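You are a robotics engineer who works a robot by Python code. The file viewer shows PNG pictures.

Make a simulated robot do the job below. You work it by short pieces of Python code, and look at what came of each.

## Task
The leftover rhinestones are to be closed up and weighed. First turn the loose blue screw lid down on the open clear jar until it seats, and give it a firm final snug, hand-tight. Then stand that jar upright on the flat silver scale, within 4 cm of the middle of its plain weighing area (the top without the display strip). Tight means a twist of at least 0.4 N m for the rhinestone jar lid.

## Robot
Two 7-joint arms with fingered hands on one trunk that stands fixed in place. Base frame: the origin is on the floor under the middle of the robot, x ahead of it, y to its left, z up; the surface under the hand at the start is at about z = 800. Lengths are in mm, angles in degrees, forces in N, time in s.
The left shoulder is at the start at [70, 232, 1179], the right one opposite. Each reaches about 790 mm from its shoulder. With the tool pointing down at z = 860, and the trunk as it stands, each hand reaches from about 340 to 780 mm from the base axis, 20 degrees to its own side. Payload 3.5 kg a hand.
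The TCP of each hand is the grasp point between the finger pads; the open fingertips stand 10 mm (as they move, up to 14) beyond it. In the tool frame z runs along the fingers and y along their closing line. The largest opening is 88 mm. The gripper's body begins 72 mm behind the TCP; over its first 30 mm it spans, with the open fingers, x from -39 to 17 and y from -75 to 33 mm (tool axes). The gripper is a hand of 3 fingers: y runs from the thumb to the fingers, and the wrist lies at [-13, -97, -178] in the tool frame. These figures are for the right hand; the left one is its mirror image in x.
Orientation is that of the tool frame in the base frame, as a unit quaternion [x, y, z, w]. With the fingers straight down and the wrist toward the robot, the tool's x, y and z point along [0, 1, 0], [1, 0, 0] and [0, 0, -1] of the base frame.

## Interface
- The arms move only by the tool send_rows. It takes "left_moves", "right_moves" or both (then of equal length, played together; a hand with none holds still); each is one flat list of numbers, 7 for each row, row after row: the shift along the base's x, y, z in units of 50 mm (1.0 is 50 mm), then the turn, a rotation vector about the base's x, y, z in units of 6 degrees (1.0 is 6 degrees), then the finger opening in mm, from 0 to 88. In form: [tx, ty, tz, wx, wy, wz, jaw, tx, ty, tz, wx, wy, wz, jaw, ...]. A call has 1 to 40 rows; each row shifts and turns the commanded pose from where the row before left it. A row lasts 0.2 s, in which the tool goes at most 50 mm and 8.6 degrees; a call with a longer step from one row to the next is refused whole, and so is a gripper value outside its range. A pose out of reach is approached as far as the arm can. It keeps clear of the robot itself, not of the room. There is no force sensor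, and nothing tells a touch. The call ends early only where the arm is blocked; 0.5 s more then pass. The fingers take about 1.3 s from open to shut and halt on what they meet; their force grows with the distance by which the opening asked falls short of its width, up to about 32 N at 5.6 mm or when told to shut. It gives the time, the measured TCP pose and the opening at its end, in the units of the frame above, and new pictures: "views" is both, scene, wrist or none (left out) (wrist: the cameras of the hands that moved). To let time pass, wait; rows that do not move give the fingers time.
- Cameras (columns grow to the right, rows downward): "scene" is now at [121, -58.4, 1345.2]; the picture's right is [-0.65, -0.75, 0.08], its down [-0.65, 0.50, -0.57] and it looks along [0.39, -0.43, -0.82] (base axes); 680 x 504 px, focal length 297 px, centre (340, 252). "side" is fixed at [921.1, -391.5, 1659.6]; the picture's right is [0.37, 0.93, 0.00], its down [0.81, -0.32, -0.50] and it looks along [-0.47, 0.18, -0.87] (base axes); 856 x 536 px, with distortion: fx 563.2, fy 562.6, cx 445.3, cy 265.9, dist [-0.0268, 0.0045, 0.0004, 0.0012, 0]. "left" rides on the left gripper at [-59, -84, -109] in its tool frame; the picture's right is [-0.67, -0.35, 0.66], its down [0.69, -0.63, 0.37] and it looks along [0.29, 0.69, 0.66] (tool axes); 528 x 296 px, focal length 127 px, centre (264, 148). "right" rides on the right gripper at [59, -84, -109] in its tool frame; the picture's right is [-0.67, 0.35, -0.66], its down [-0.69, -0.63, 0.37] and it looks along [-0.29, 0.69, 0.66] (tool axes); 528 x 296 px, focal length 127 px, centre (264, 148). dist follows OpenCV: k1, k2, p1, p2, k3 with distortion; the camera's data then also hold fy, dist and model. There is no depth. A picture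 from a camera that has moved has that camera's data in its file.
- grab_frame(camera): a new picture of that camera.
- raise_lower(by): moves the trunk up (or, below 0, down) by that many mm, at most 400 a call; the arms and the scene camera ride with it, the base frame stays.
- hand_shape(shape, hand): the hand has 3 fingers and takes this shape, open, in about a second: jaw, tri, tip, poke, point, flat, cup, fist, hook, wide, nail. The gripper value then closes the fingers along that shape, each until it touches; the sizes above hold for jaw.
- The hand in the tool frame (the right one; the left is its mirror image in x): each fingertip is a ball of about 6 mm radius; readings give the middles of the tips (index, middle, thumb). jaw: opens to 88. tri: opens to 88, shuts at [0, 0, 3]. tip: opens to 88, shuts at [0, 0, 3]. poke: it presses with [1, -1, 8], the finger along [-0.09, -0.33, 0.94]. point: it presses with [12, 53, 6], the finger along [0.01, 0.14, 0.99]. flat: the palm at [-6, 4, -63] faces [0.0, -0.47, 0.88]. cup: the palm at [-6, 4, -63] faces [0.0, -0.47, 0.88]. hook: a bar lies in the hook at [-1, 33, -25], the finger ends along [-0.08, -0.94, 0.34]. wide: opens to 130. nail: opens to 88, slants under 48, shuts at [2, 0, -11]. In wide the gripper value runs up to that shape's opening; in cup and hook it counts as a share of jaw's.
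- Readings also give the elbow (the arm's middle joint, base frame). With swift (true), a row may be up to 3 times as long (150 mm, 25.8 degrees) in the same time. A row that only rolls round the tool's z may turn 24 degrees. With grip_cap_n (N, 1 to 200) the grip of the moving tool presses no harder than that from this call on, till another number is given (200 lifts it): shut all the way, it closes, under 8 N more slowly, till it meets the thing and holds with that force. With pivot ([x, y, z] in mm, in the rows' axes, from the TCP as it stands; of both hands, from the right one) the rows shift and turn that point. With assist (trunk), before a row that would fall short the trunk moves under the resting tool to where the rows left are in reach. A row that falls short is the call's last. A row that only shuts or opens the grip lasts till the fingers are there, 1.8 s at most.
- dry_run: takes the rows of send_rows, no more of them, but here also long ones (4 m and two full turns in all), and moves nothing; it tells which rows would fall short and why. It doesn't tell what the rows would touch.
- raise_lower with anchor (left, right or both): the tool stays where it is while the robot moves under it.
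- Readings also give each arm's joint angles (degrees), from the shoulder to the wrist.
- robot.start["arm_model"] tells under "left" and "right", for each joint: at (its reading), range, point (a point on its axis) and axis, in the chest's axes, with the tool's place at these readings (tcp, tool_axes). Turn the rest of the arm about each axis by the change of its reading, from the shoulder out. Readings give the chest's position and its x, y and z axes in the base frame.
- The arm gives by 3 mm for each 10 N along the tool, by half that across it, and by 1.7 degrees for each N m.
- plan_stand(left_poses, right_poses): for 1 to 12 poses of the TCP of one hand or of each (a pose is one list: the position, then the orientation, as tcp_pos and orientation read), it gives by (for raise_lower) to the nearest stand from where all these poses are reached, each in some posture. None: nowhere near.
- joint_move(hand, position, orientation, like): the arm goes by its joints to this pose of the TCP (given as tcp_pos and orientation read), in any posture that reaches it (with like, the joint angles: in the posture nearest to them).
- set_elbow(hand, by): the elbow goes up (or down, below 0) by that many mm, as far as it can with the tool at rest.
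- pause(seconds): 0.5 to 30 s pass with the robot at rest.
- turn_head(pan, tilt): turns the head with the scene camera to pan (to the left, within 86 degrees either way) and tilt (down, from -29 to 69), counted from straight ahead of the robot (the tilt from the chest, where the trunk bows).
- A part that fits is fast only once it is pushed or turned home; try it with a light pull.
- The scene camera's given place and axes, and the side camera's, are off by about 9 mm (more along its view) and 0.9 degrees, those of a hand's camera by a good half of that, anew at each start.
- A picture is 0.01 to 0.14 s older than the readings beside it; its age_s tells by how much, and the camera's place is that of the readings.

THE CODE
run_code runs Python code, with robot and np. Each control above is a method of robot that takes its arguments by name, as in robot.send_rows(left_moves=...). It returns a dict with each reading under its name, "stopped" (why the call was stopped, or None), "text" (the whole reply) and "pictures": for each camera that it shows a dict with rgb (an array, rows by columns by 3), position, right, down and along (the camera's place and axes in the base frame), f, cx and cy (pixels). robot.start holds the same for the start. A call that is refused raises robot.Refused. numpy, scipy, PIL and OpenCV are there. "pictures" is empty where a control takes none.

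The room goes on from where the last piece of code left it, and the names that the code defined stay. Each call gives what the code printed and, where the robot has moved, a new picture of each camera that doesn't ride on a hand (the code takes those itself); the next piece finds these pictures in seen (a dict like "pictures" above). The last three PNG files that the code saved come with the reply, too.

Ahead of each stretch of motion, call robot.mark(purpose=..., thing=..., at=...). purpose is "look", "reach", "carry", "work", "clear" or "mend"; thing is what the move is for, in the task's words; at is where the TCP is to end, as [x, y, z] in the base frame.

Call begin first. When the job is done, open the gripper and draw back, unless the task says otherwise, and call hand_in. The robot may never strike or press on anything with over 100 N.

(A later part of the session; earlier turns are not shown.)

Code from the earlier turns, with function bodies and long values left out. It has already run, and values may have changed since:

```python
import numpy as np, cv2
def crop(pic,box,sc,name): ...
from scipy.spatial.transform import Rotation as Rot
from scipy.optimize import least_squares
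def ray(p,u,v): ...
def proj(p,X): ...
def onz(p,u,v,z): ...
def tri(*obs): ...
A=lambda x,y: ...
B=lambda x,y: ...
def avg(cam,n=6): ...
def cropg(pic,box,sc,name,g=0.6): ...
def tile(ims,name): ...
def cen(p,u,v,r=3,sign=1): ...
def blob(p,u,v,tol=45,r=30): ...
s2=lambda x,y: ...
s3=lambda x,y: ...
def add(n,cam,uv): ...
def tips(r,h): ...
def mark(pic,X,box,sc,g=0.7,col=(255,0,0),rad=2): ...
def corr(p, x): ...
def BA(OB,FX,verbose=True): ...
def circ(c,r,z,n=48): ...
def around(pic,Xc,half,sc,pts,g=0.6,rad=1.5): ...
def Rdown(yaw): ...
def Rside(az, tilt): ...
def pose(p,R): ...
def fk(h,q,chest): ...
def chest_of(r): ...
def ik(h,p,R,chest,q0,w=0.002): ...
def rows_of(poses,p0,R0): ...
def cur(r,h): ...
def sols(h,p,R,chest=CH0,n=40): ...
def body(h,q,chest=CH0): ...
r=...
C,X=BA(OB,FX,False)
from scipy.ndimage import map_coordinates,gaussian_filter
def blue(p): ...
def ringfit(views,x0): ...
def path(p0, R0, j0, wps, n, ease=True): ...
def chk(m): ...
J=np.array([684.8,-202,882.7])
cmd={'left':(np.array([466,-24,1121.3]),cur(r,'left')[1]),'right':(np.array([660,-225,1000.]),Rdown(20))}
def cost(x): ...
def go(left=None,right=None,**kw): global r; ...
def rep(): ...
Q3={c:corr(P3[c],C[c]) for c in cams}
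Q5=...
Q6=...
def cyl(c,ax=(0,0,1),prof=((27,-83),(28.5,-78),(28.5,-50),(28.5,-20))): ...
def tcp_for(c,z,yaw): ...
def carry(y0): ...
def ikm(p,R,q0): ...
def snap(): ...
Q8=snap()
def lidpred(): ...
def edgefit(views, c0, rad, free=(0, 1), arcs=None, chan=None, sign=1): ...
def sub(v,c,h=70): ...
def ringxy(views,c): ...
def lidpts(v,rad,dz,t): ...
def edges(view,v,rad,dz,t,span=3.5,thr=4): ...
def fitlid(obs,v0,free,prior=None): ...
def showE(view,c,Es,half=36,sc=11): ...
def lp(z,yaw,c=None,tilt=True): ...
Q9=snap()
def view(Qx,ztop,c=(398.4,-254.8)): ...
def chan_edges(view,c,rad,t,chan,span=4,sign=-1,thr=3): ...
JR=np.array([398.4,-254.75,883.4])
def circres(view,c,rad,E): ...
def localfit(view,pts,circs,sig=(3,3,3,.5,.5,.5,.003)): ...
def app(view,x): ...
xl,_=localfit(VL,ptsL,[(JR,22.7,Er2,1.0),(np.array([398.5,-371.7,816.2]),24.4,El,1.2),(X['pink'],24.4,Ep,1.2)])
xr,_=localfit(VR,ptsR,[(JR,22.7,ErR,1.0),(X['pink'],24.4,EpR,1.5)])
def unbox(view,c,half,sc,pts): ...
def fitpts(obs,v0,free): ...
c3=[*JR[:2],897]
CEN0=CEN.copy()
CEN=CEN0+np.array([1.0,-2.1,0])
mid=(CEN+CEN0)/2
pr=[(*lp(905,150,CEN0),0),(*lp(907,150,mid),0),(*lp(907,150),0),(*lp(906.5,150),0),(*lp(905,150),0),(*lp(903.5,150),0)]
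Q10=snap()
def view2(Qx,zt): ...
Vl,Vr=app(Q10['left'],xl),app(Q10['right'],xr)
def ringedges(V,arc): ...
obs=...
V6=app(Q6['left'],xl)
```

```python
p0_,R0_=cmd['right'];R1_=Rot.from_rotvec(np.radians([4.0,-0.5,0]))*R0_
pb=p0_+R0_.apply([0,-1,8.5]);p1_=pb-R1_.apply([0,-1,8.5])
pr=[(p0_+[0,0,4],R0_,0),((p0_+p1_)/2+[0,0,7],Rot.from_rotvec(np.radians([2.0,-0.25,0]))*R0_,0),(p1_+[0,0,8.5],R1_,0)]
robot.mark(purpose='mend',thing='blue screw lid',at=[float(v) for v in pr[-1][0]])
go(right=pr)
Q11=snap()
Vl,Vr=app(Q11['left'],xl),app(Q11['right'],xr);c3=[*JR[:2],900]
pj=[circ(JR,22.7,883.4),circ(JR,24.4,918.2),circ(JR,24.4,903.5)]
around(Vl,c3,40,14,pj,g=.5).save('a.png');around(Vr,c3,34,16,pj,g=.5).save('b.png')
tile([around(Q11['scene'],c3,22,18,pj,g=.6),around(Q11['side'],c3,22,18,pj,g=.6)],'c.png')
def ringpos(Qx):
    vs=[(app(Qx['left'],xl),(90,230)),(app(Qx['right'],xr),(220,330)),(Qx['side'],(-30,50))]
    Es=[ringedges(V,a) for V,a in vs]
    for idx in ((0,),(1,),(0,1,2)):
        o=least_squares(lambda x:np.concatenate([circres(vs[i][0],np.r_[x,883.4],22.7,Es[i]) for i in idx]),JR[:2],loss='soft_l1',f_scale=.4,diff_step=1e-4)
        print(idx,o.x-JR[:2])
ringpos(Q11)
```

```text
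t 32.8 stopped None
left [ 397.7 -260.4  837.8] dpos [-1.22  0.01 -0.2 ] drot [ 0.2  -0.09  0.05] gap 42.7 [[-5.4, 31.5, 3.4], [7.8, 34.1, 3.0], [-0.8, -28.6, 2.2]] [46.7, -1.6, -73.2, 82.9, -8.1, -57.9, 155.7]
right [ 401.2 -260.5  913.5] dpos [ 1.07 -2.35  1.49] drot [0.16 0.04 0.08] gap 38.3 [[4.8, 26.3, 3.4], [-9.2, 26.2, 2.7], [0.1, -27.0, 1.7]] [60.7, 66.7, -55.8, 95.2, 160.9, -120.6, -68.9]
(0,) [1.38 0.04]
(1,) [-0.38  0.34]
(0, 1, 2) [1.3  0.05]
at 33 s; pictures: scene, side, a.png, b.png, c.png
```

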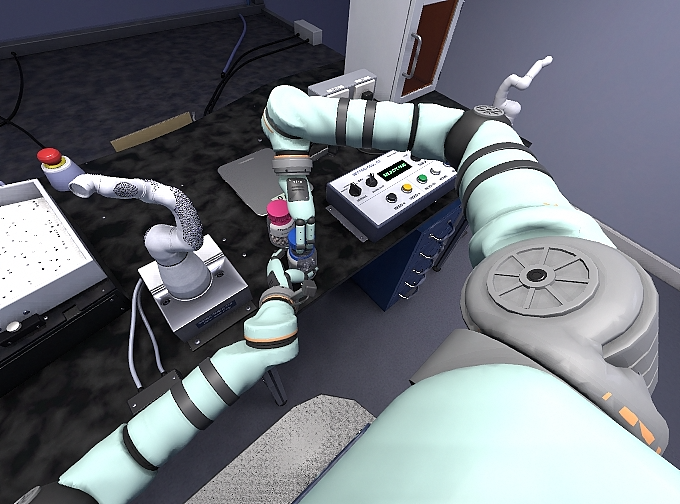

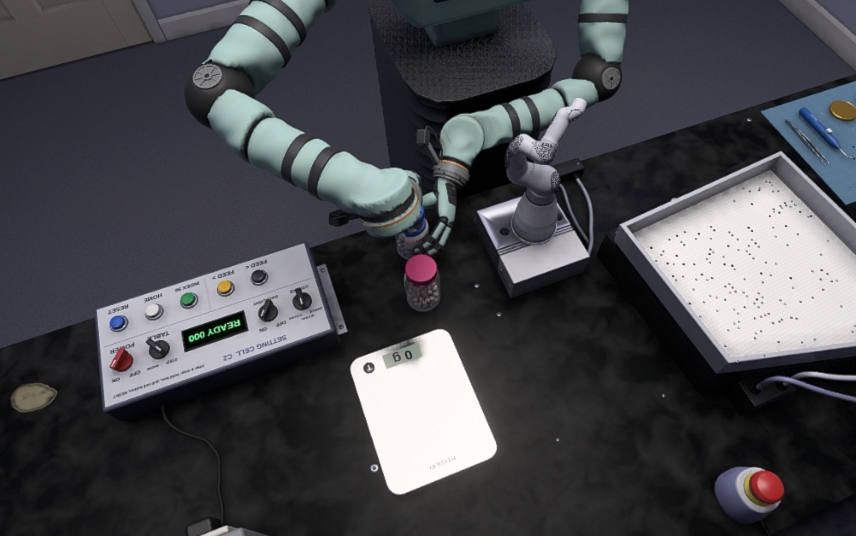

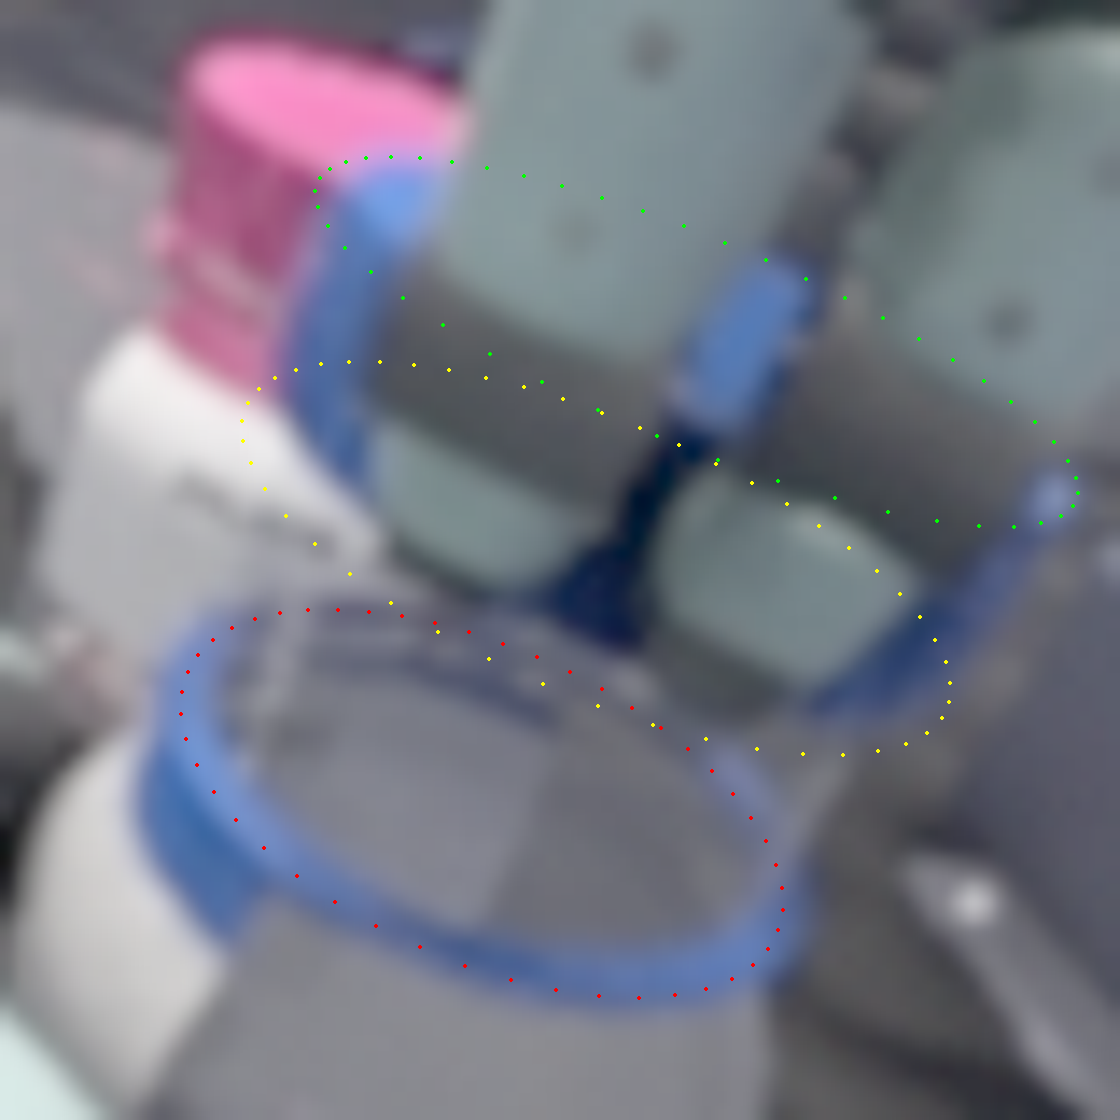

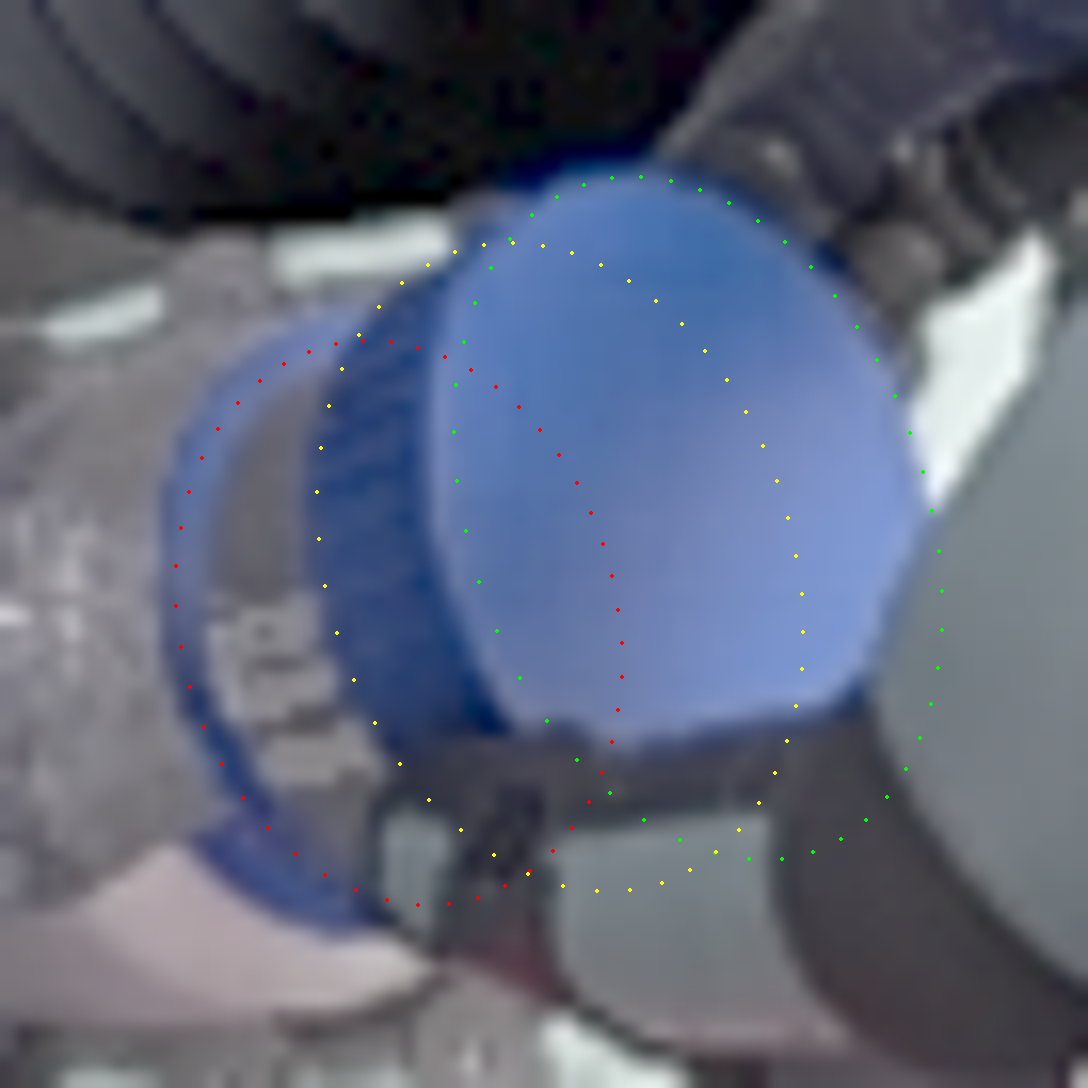

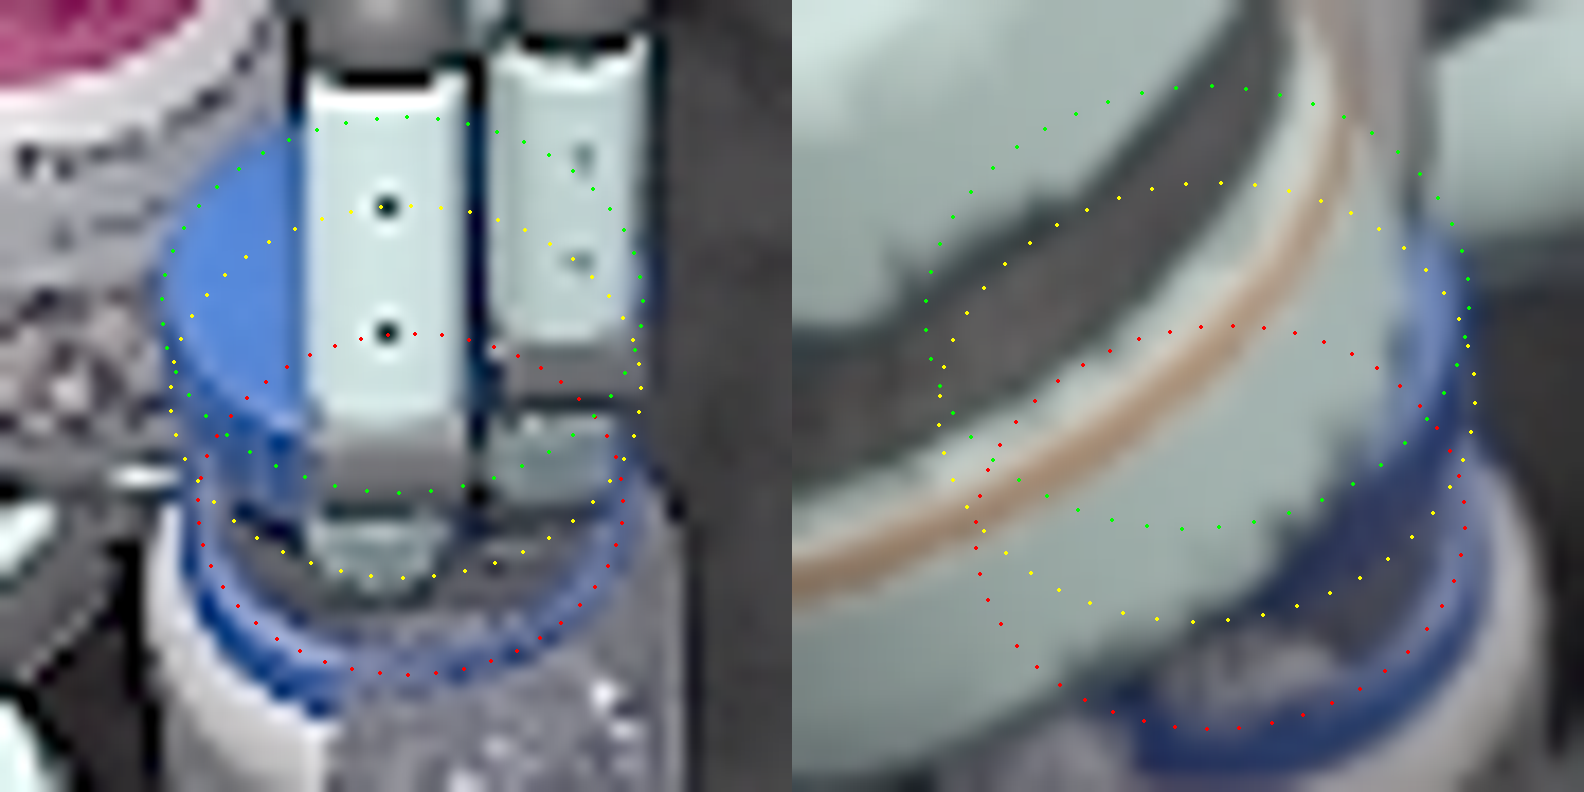

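```python
obs=[(Vl,0,unbox(Vl,c3,40,14,[(342,195),(400,158),(785,262),(700,432),(1080,497),(395,248)]),.7),
(Vl,-1,unbox(Vl,c3,40,14,[(280,385),(335,485),(600,640),(850,722),(930,690)]),.9),
(Vr,0,unbox(Vr,c3,34,16,[(430,430),(440,560),(505,700),(470,260),(610,170),(720,190),(830,270),(900,385),(930,500)]),.7),
(Vr,-1,unbox(Vr,c3,34,16,[(305,480),(322,630),(385,755),(335,370)]),.7),
(Q11['scene'],0,unbox(Q11['scene'],c3,22,18,[(160,285),(215,385),(290,428),(230,170),(285,135)]),.5),
(Q11['side'],0,unbox(Q11['side'],c3,22,18,[(668,320),(635,430),(650,235)]),.5),
(Q11['side'],-1,unbox(Q11['side'],c3,22,18,[(600,570),(500,625)]),.8)]
for free in [(0,1,2,3,4),(0,1,2,3,4,5,6)]:
    v,res,sdv=fitpts(obs,[399,-256,918.8,1,1,24.4,14.0],free);print(v,res,sdv,'bottom',lidpts(v,0,-14,np.zeros(1))[0]-JR)
    p,R=cur(r,'right');print(' in tool',R.inv().apply(v[:3]-p),'axis in tool',R.inv().apply(Rot.from_rotvec(np.radians([v[3],v[4],0])).apply([0,0,-1])))
pj=[circ(JR,22.7,883.4),lidpts(v,v[5],0,np.linspace(0,6.28,60)),lidpts(v,v[5],-v[6],np.linspace(0,6.28,60)),circ(JR+[.8,0,0],21.7,899)]
tile([around(Vl,c3,40,11,pj,g=.5),around(Vr,c3,34,12,pj,g=.5)],'a.png')
tile([around(Q11['scene'],c3,22,18,pj,g=.6),around(Q11['side'],c3,22,18,pj,g=.6)],'c.png')
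```

```text
[ 399.49 -256.46  918.85    0.94    2.42   24.4    14.  ] [ 0.5 -0.2  0.7  2.7  0.2  0.5 -0.4 -0.9 -0.9  0.2 -2.   0.5  0.7 -0.4
  1.3  0.7  0.6  1.   0.7  0.1  0.3  0.  -0.6 -0.1  1.  -0.8 -1.7 -0.1
 -0.1  0.6  1.1  0.2  1.1  1. ] [0.38 0.31 0.27 0.85 0.91] bottom [ 0.5  -1.48 21.46]
 in tool [-2.9   3.82 -4.99] axis in tool [ 0.05 -0.02  1.  ]
[ 399.42 -256.65  918.9     0.38    2.31   24.84   13.16] [-0.1 -0.3  0.2  2.2 -0.3 -0.1 -0.7 -0.2 -0.1  1.  -1.6  0.1  0.3 -0.8
  0.6  0.   0.1  0.7  0.7  0.1  0.3  0.2 -0.5 -0.3  0.7 -1.2 -2.1 -0.4
 -0.5  0.3  0.7 -0.   1.2  1.1] [0.36 0.3  0.28 0.85 0.87 0.25 0.51] bottom [ 0.46 -1.8  21.52]
 in tool [-2.71  3.79 -5.05] axis in tool [ 0.06 -0.02  1.  ]
at 33 s; pictures: a.png, c.png
```

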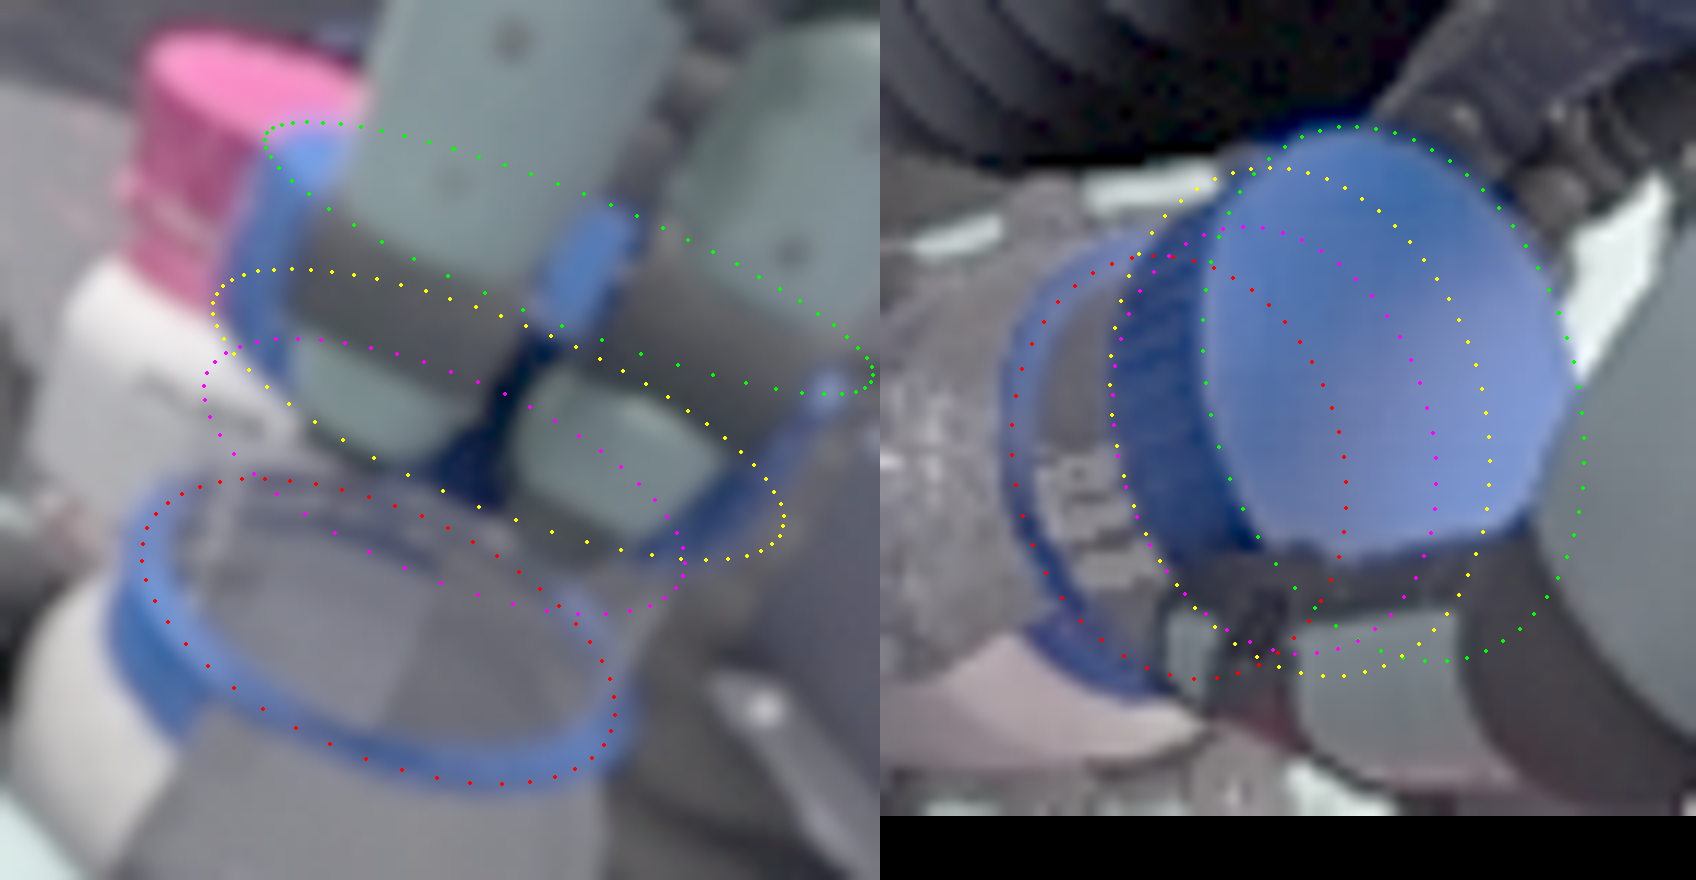

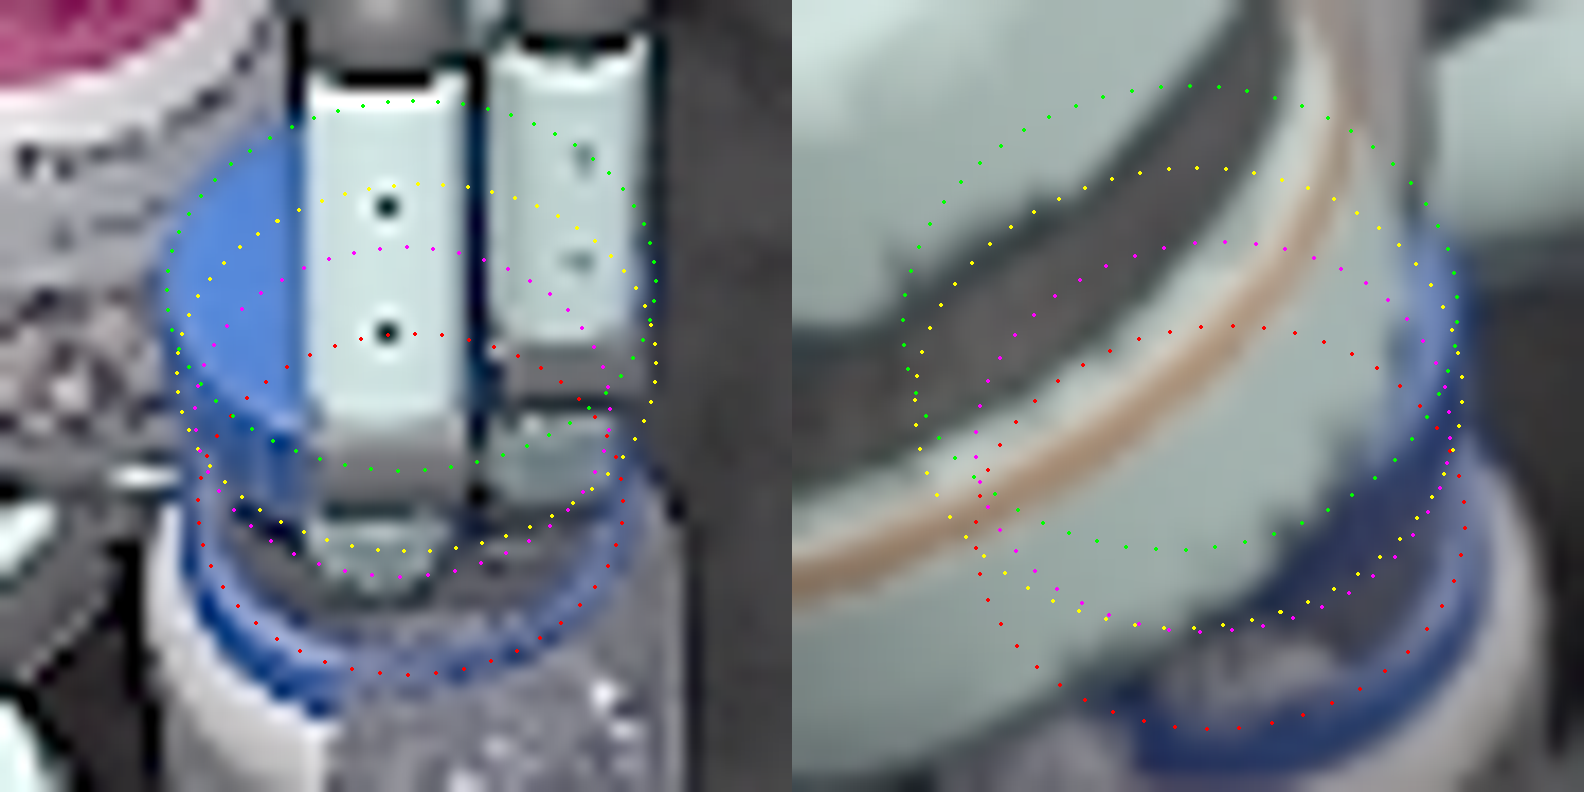

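```python
p0_,R0_=cmd['right'];R1_=Rot.from_rotvec(np.radians([-0.9,-1.8,0]))*R0_
LB=np.array([-2.5,1,8.5])
p1_=p0_+R0_.apply(LB)-R1_.apply(LB)+[0.4,1.4,0]
pr=[(p1_+[0,0,dz],R1_,0) for dz in [-0.5,-2,-3.5,-5,-6.5,-8]]
print(p1_)
robot.mark(purpose='carry',thing='blue screw lid',at=[float(v) for v in pr[-1][0]])
go(right=pr)
Q12=snap();ringpos(Q12)
def view3(Qx,zt):
    Vl,Vr=app(Qx['left'],xl),app(Qx['right'],xr);c3=[*JR[:2],895]
    pj=[circ(JR,22.7,883.4),circ(JR,24.4,zt),circ(JR,24.4,zt-14)]
    tile([around(Vl,c3,42,11,pj,g=.5),around(Vr,c3,34,12,pj,g=.5)],'a.png')
    tile([around(Qx['scene'],c3,24,16,pj,g=.6),around(Qx['side'],c3,26,15,pj,g=.6)],'c.png')
view3(Q12,cur(r,'right')[0][2]+5.4)
```

```text
[ 400.27 -256.62  912.05]
t 34.3 stopped None
left [ 397.7 -260.2  837.6] dpos [-1.22  0.21 -0.4 ] drot [ 0.2  -0.09  0.05] gap 42.7 [[-5.4, 31.5, 3.4], [7.8, 34.1, 3.0], [0.0, -29.1, 2.5]] [46.7, -1.6, -73.2, 82.7, -8.1, -57.8, 155.7]
right [ 401.6 -255.   905.6] dpos [1.33 1.62 1.55] drot [0.19 0.14 0.04] gap 38.2 [[4.8, 26.3, 3.4], [-10.3, 27.2, 3.8], [0.1, -27.0, 1.7]] [59.5, 66.2, -55.0, 96.5, 157.2, -118.7, -69.1]
(0,) [0.58 0.47]
(1,) [ 0.41 -0.85]
(0, 1, 2) [ 1.03 -0.45]
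at 34 s; pictures: scene, side, a.png, c.png
```

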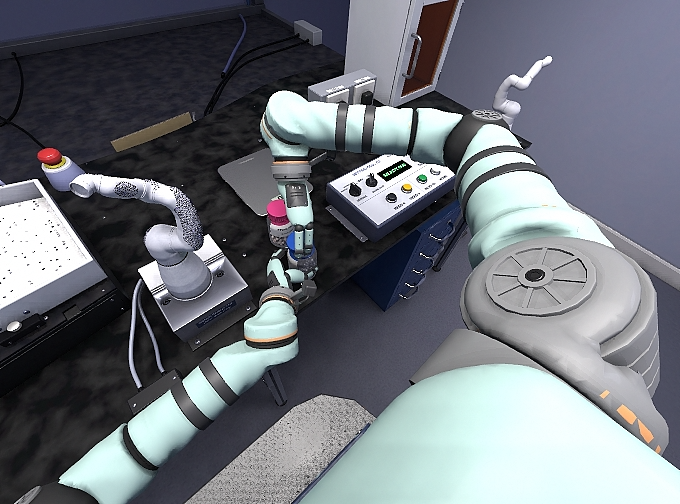

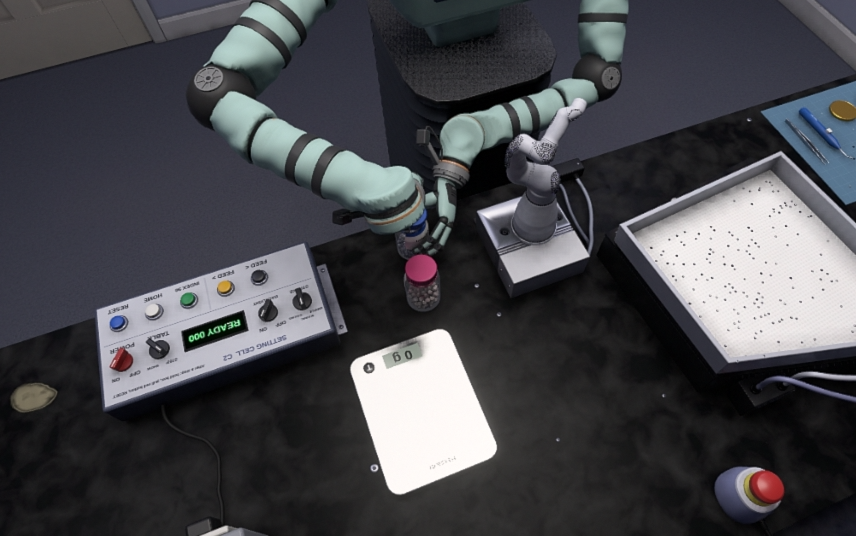

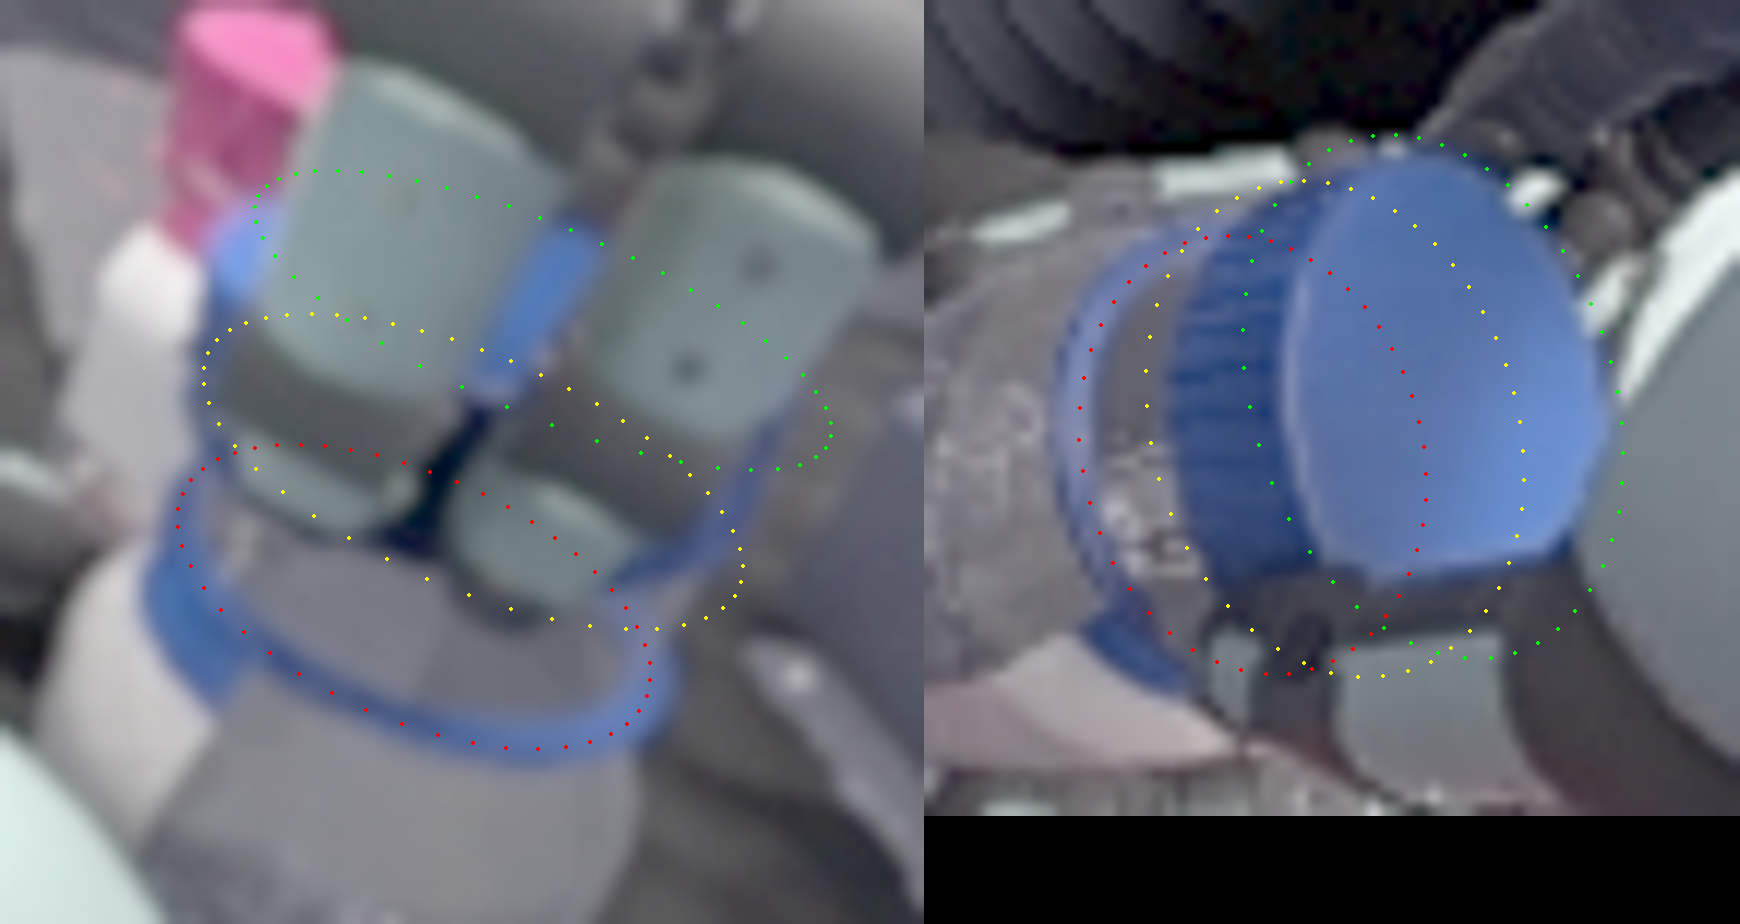

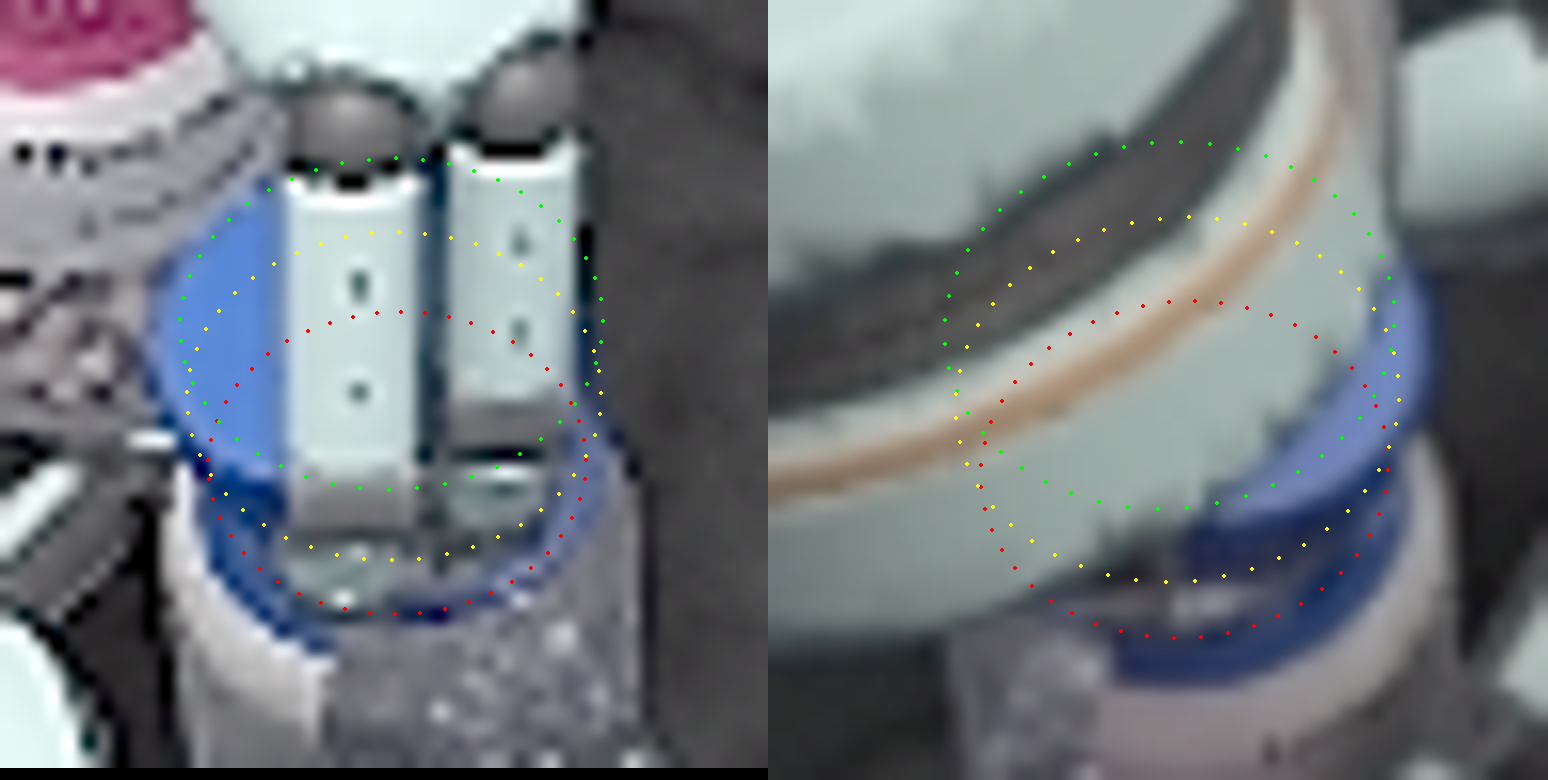

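```python
p0_,R0_=cmd['right']
pr=[(p0_+d,R0_,0) for d in [[-.2,-1,0],[-.4,-2,0],[-.5,-2.8,0]]]
robot.mark(purpose='mend',thing='blue screw lid',at=[float(v) for v in pr[-1][0]])
go(right=pr);print(r['chest position'])
Q13=snap();ringpos(Q13);view3(Q13,cur(r,'right')[0][2]+5.4)
```

```text
t 35.3 stopped None
left [ 399.5 -261.   837.8] dpos [ 0.58 -0.59 -0.2 ] drot [ 0.21 -0.23  0.14] gap 42.6 [[-5.4, 31.5, 3.4], [7.8, 34.1, 3.0], [0.0, -29.1, 2.5]] [46.7, -1.7, -73.2, 82.7, -8.2, -57.8, 155.7]
right [ 399.2 -259.9  905.3] dpos [-0.57 -0.48  1.25] drot [0.19 0.14 0.04] gap 38.2 [[4.8, 26.3, 3.4], [-10.3, 27.2, 3.8], [0.1, -27.0, 1.7]] [59.1, 66.6, -54.9, 96.7, 157.2, -118.7, -69.4]
[11.2, -1.7, 1158.3]
(0,) [ 1.66 -1.51]
(1,) [-0.64 -1.93]
(0, 1, 2) [ 1.54 -1.8 ]
at 36 s; pictures: scene, side, a.png, c.png
```

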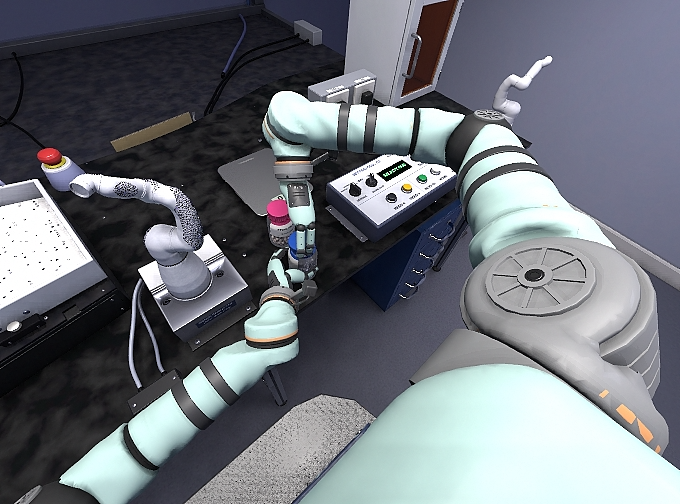

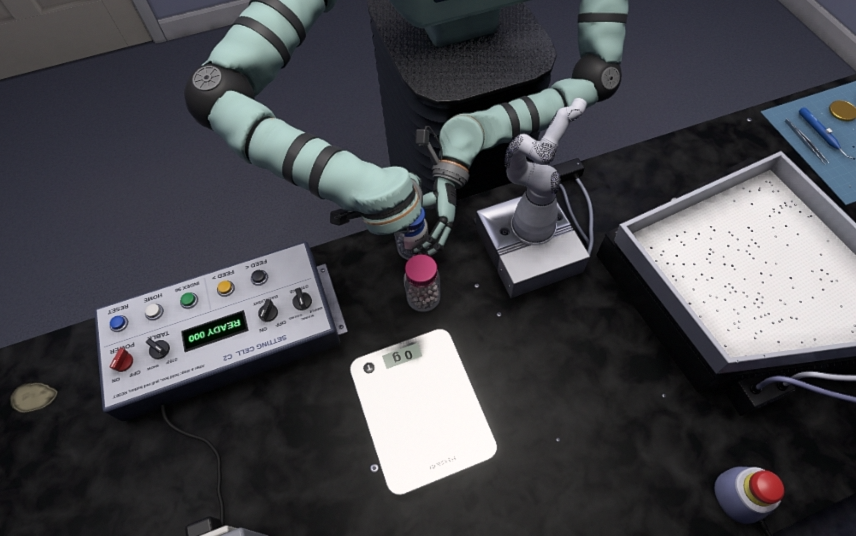

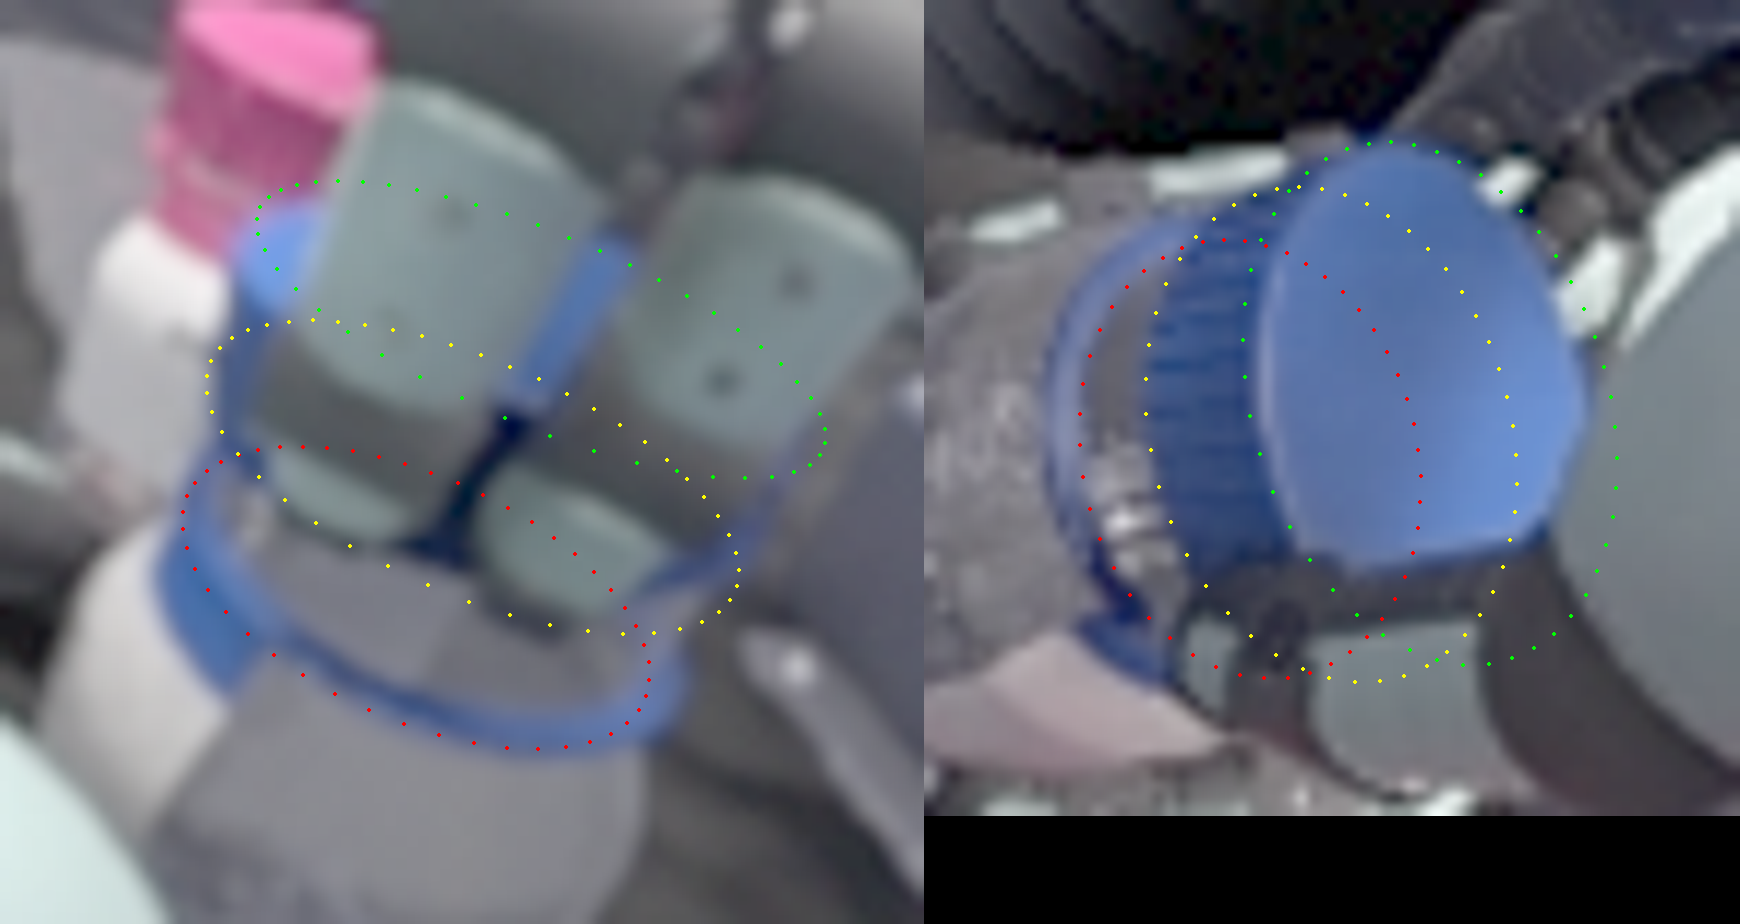

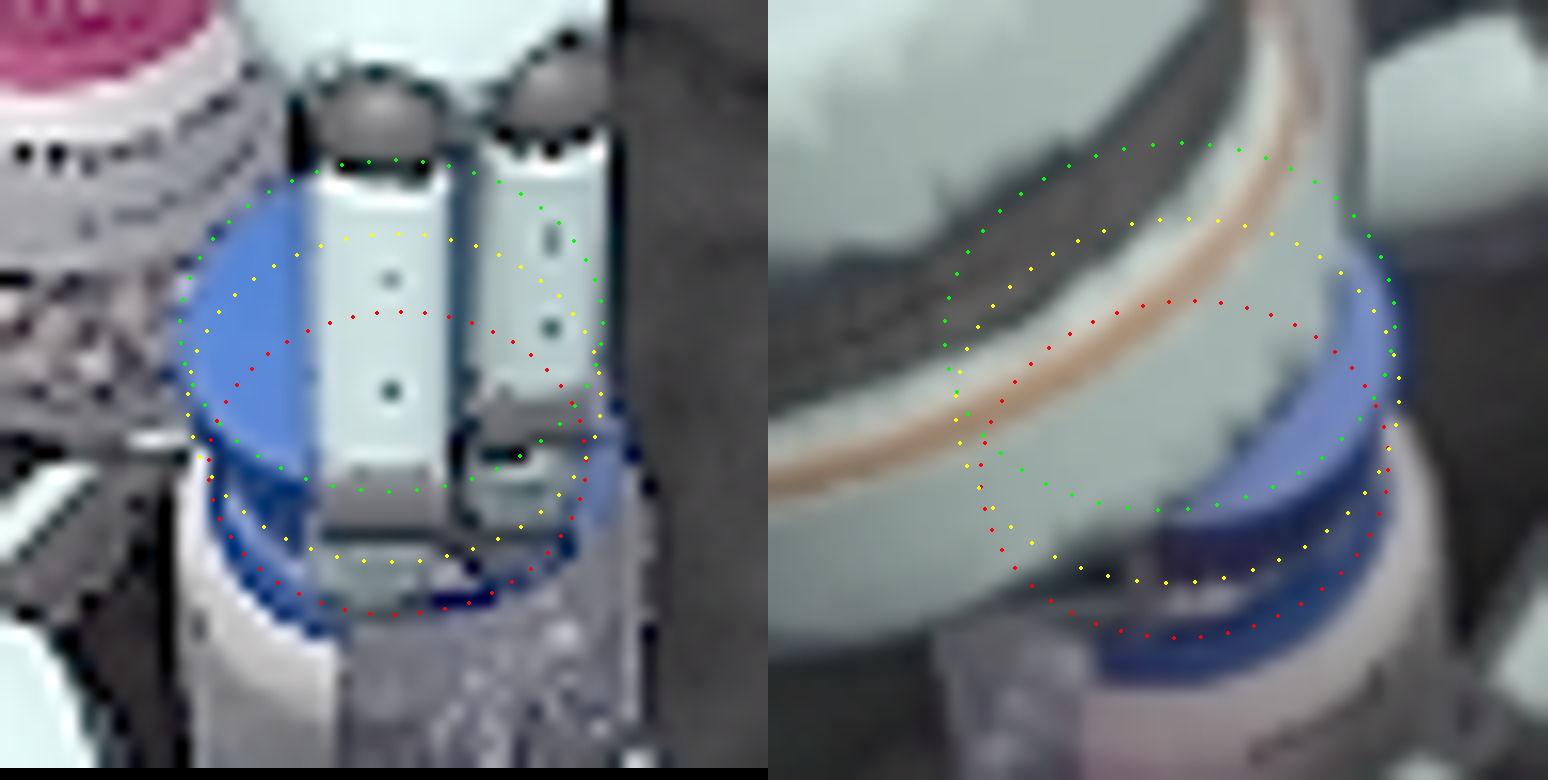

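```python
Vl,Vr=app(Q13['left'],xl),app(Q13['right'],xr);c3=[*JR[:2],895]
sh=lambda pts,dx:[(x-dx,y) for x,y in pts]
obs=[(Vl,0,unbox(Vl,c3,42,11,[(234,255),(290,203),(615,232),(520,412),(280,312)]),.7),
(Vl,-1,unbox(Vl,c3,42,11,[(215,400),(440,560),(690,590)]),.9),
(Vr,0,unbox(Vr,c3,34,12,sh([(1257,370),(1270,480),(1298,545),(1290,225),(1400,145),(1480,185),(1545,280),(1588,390)],924)),.7),
(Vr,-1,unbox(Vr,c3,34,12,sh([(1143,390),(1160,500),(1190,575),(1165,280)],924)),.7),
(Q13['scene'],0,unbox(Q13['scene'],c3,24,16,[(174,340),(215,435),(290,482),(215,240),(290,185)]),.5),
(Q13['side'],0,unbox(Q13['side'],c3,26,15,sh([(1400,340),(1365,430),(1280,500),(1190,527),(1370,260)],768)),.5),
(Q13['side'],-1,unbox(Q13['side'],c3,26,15,sh([(1200,580),(1290,545)],768)),.8)]
for free in [(0,1,2,3,4),(0,1,2,3,4,5,6)]:
    v,res,sdv=fitpts(obs,[399,-254,911,-7,1,24.4,14.0],free);print(v,res,sdv,'bottom',lidpts(v,0,-14,np.zeros(1))[0]-JR)
    p,R=cur(r,'right');print(' in tool',R.inv().apply(v[:3]-p),'axis in tool',R.inv().apply(Rot.from_rotvec(np.radians([v[3],v[4],0])).apply([0,0,-1])))
Jn=JR+[1.5,-1.8,0]
pj=[circ(Jn,22.7,883.4),lidpts(v,v[5],0,np.linspace(0,6.28,60)),lidpts(v,v[5],-v[6],np.linspace(0,6.28,60)),circ(Jn,21.7,899)]
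tile([around(Vl,c3,40,11,pj,g=.5),around(Vr,c3,34,12,pj,g=.5)],'a.png')
P=avg('left',12);around(app(corr(P,C['left']),xl),c3,38,15,[],g=.6).save('b.png')
P=avg('right',12);around(app(corr(P,C['right']),xr),c3,32,16,[],g=.6).save('c.png')
```

```text
[ 399.83 -254.95  910.69   -6.21    3.22   24.4    14.  ] [ 1.6  0.8  1.7 -0.5  0.8  0.2 -2.1 -1.6  0.6  0.8  0.2  0.2  0.5 -0.3
 -0.9 -0.1  0.6  0.  -0.1  0.7  0.5  0.7  0.9 -0.3 -0.9  0.4 -0.8 -0.6
  0.5 -0.2 -1.1 -1.6] [0.39 0.32 0.34 1.07 1.13] bottom [ 0.64 -1.72 13.4 ]
 in tool [-4.86  2.07 -5.1 ] axis in tool [ 0.17 -0.03  0.98]
[ 399.87 -255.34  910.89   -7.02    3.04   24.89   12.78] [ 1.4  0.6  0.8 -0.8  0.4  0.4 -0.8 -0.8  0.2  0.4 -0.2 -0.4 -0.3 -0.6
 -0.9  0.1  1.   0.5  0.3  0.8  0.3  0.5  0.7 -0.7 -1.6  0.3 -1.1 -1.
  0.1 -0.2 -0.9 -1.4] [0.4  0.36 0.38 1.16 1.15 0.33 0.68] bottom [ 0.72 -2.3  13.62]
 in tool [-4.55  1.85 -5.32] axis in tool [ 0.18 -0.04  0.98]
at 36 s; pictures: a.png, b.png, c.png
```

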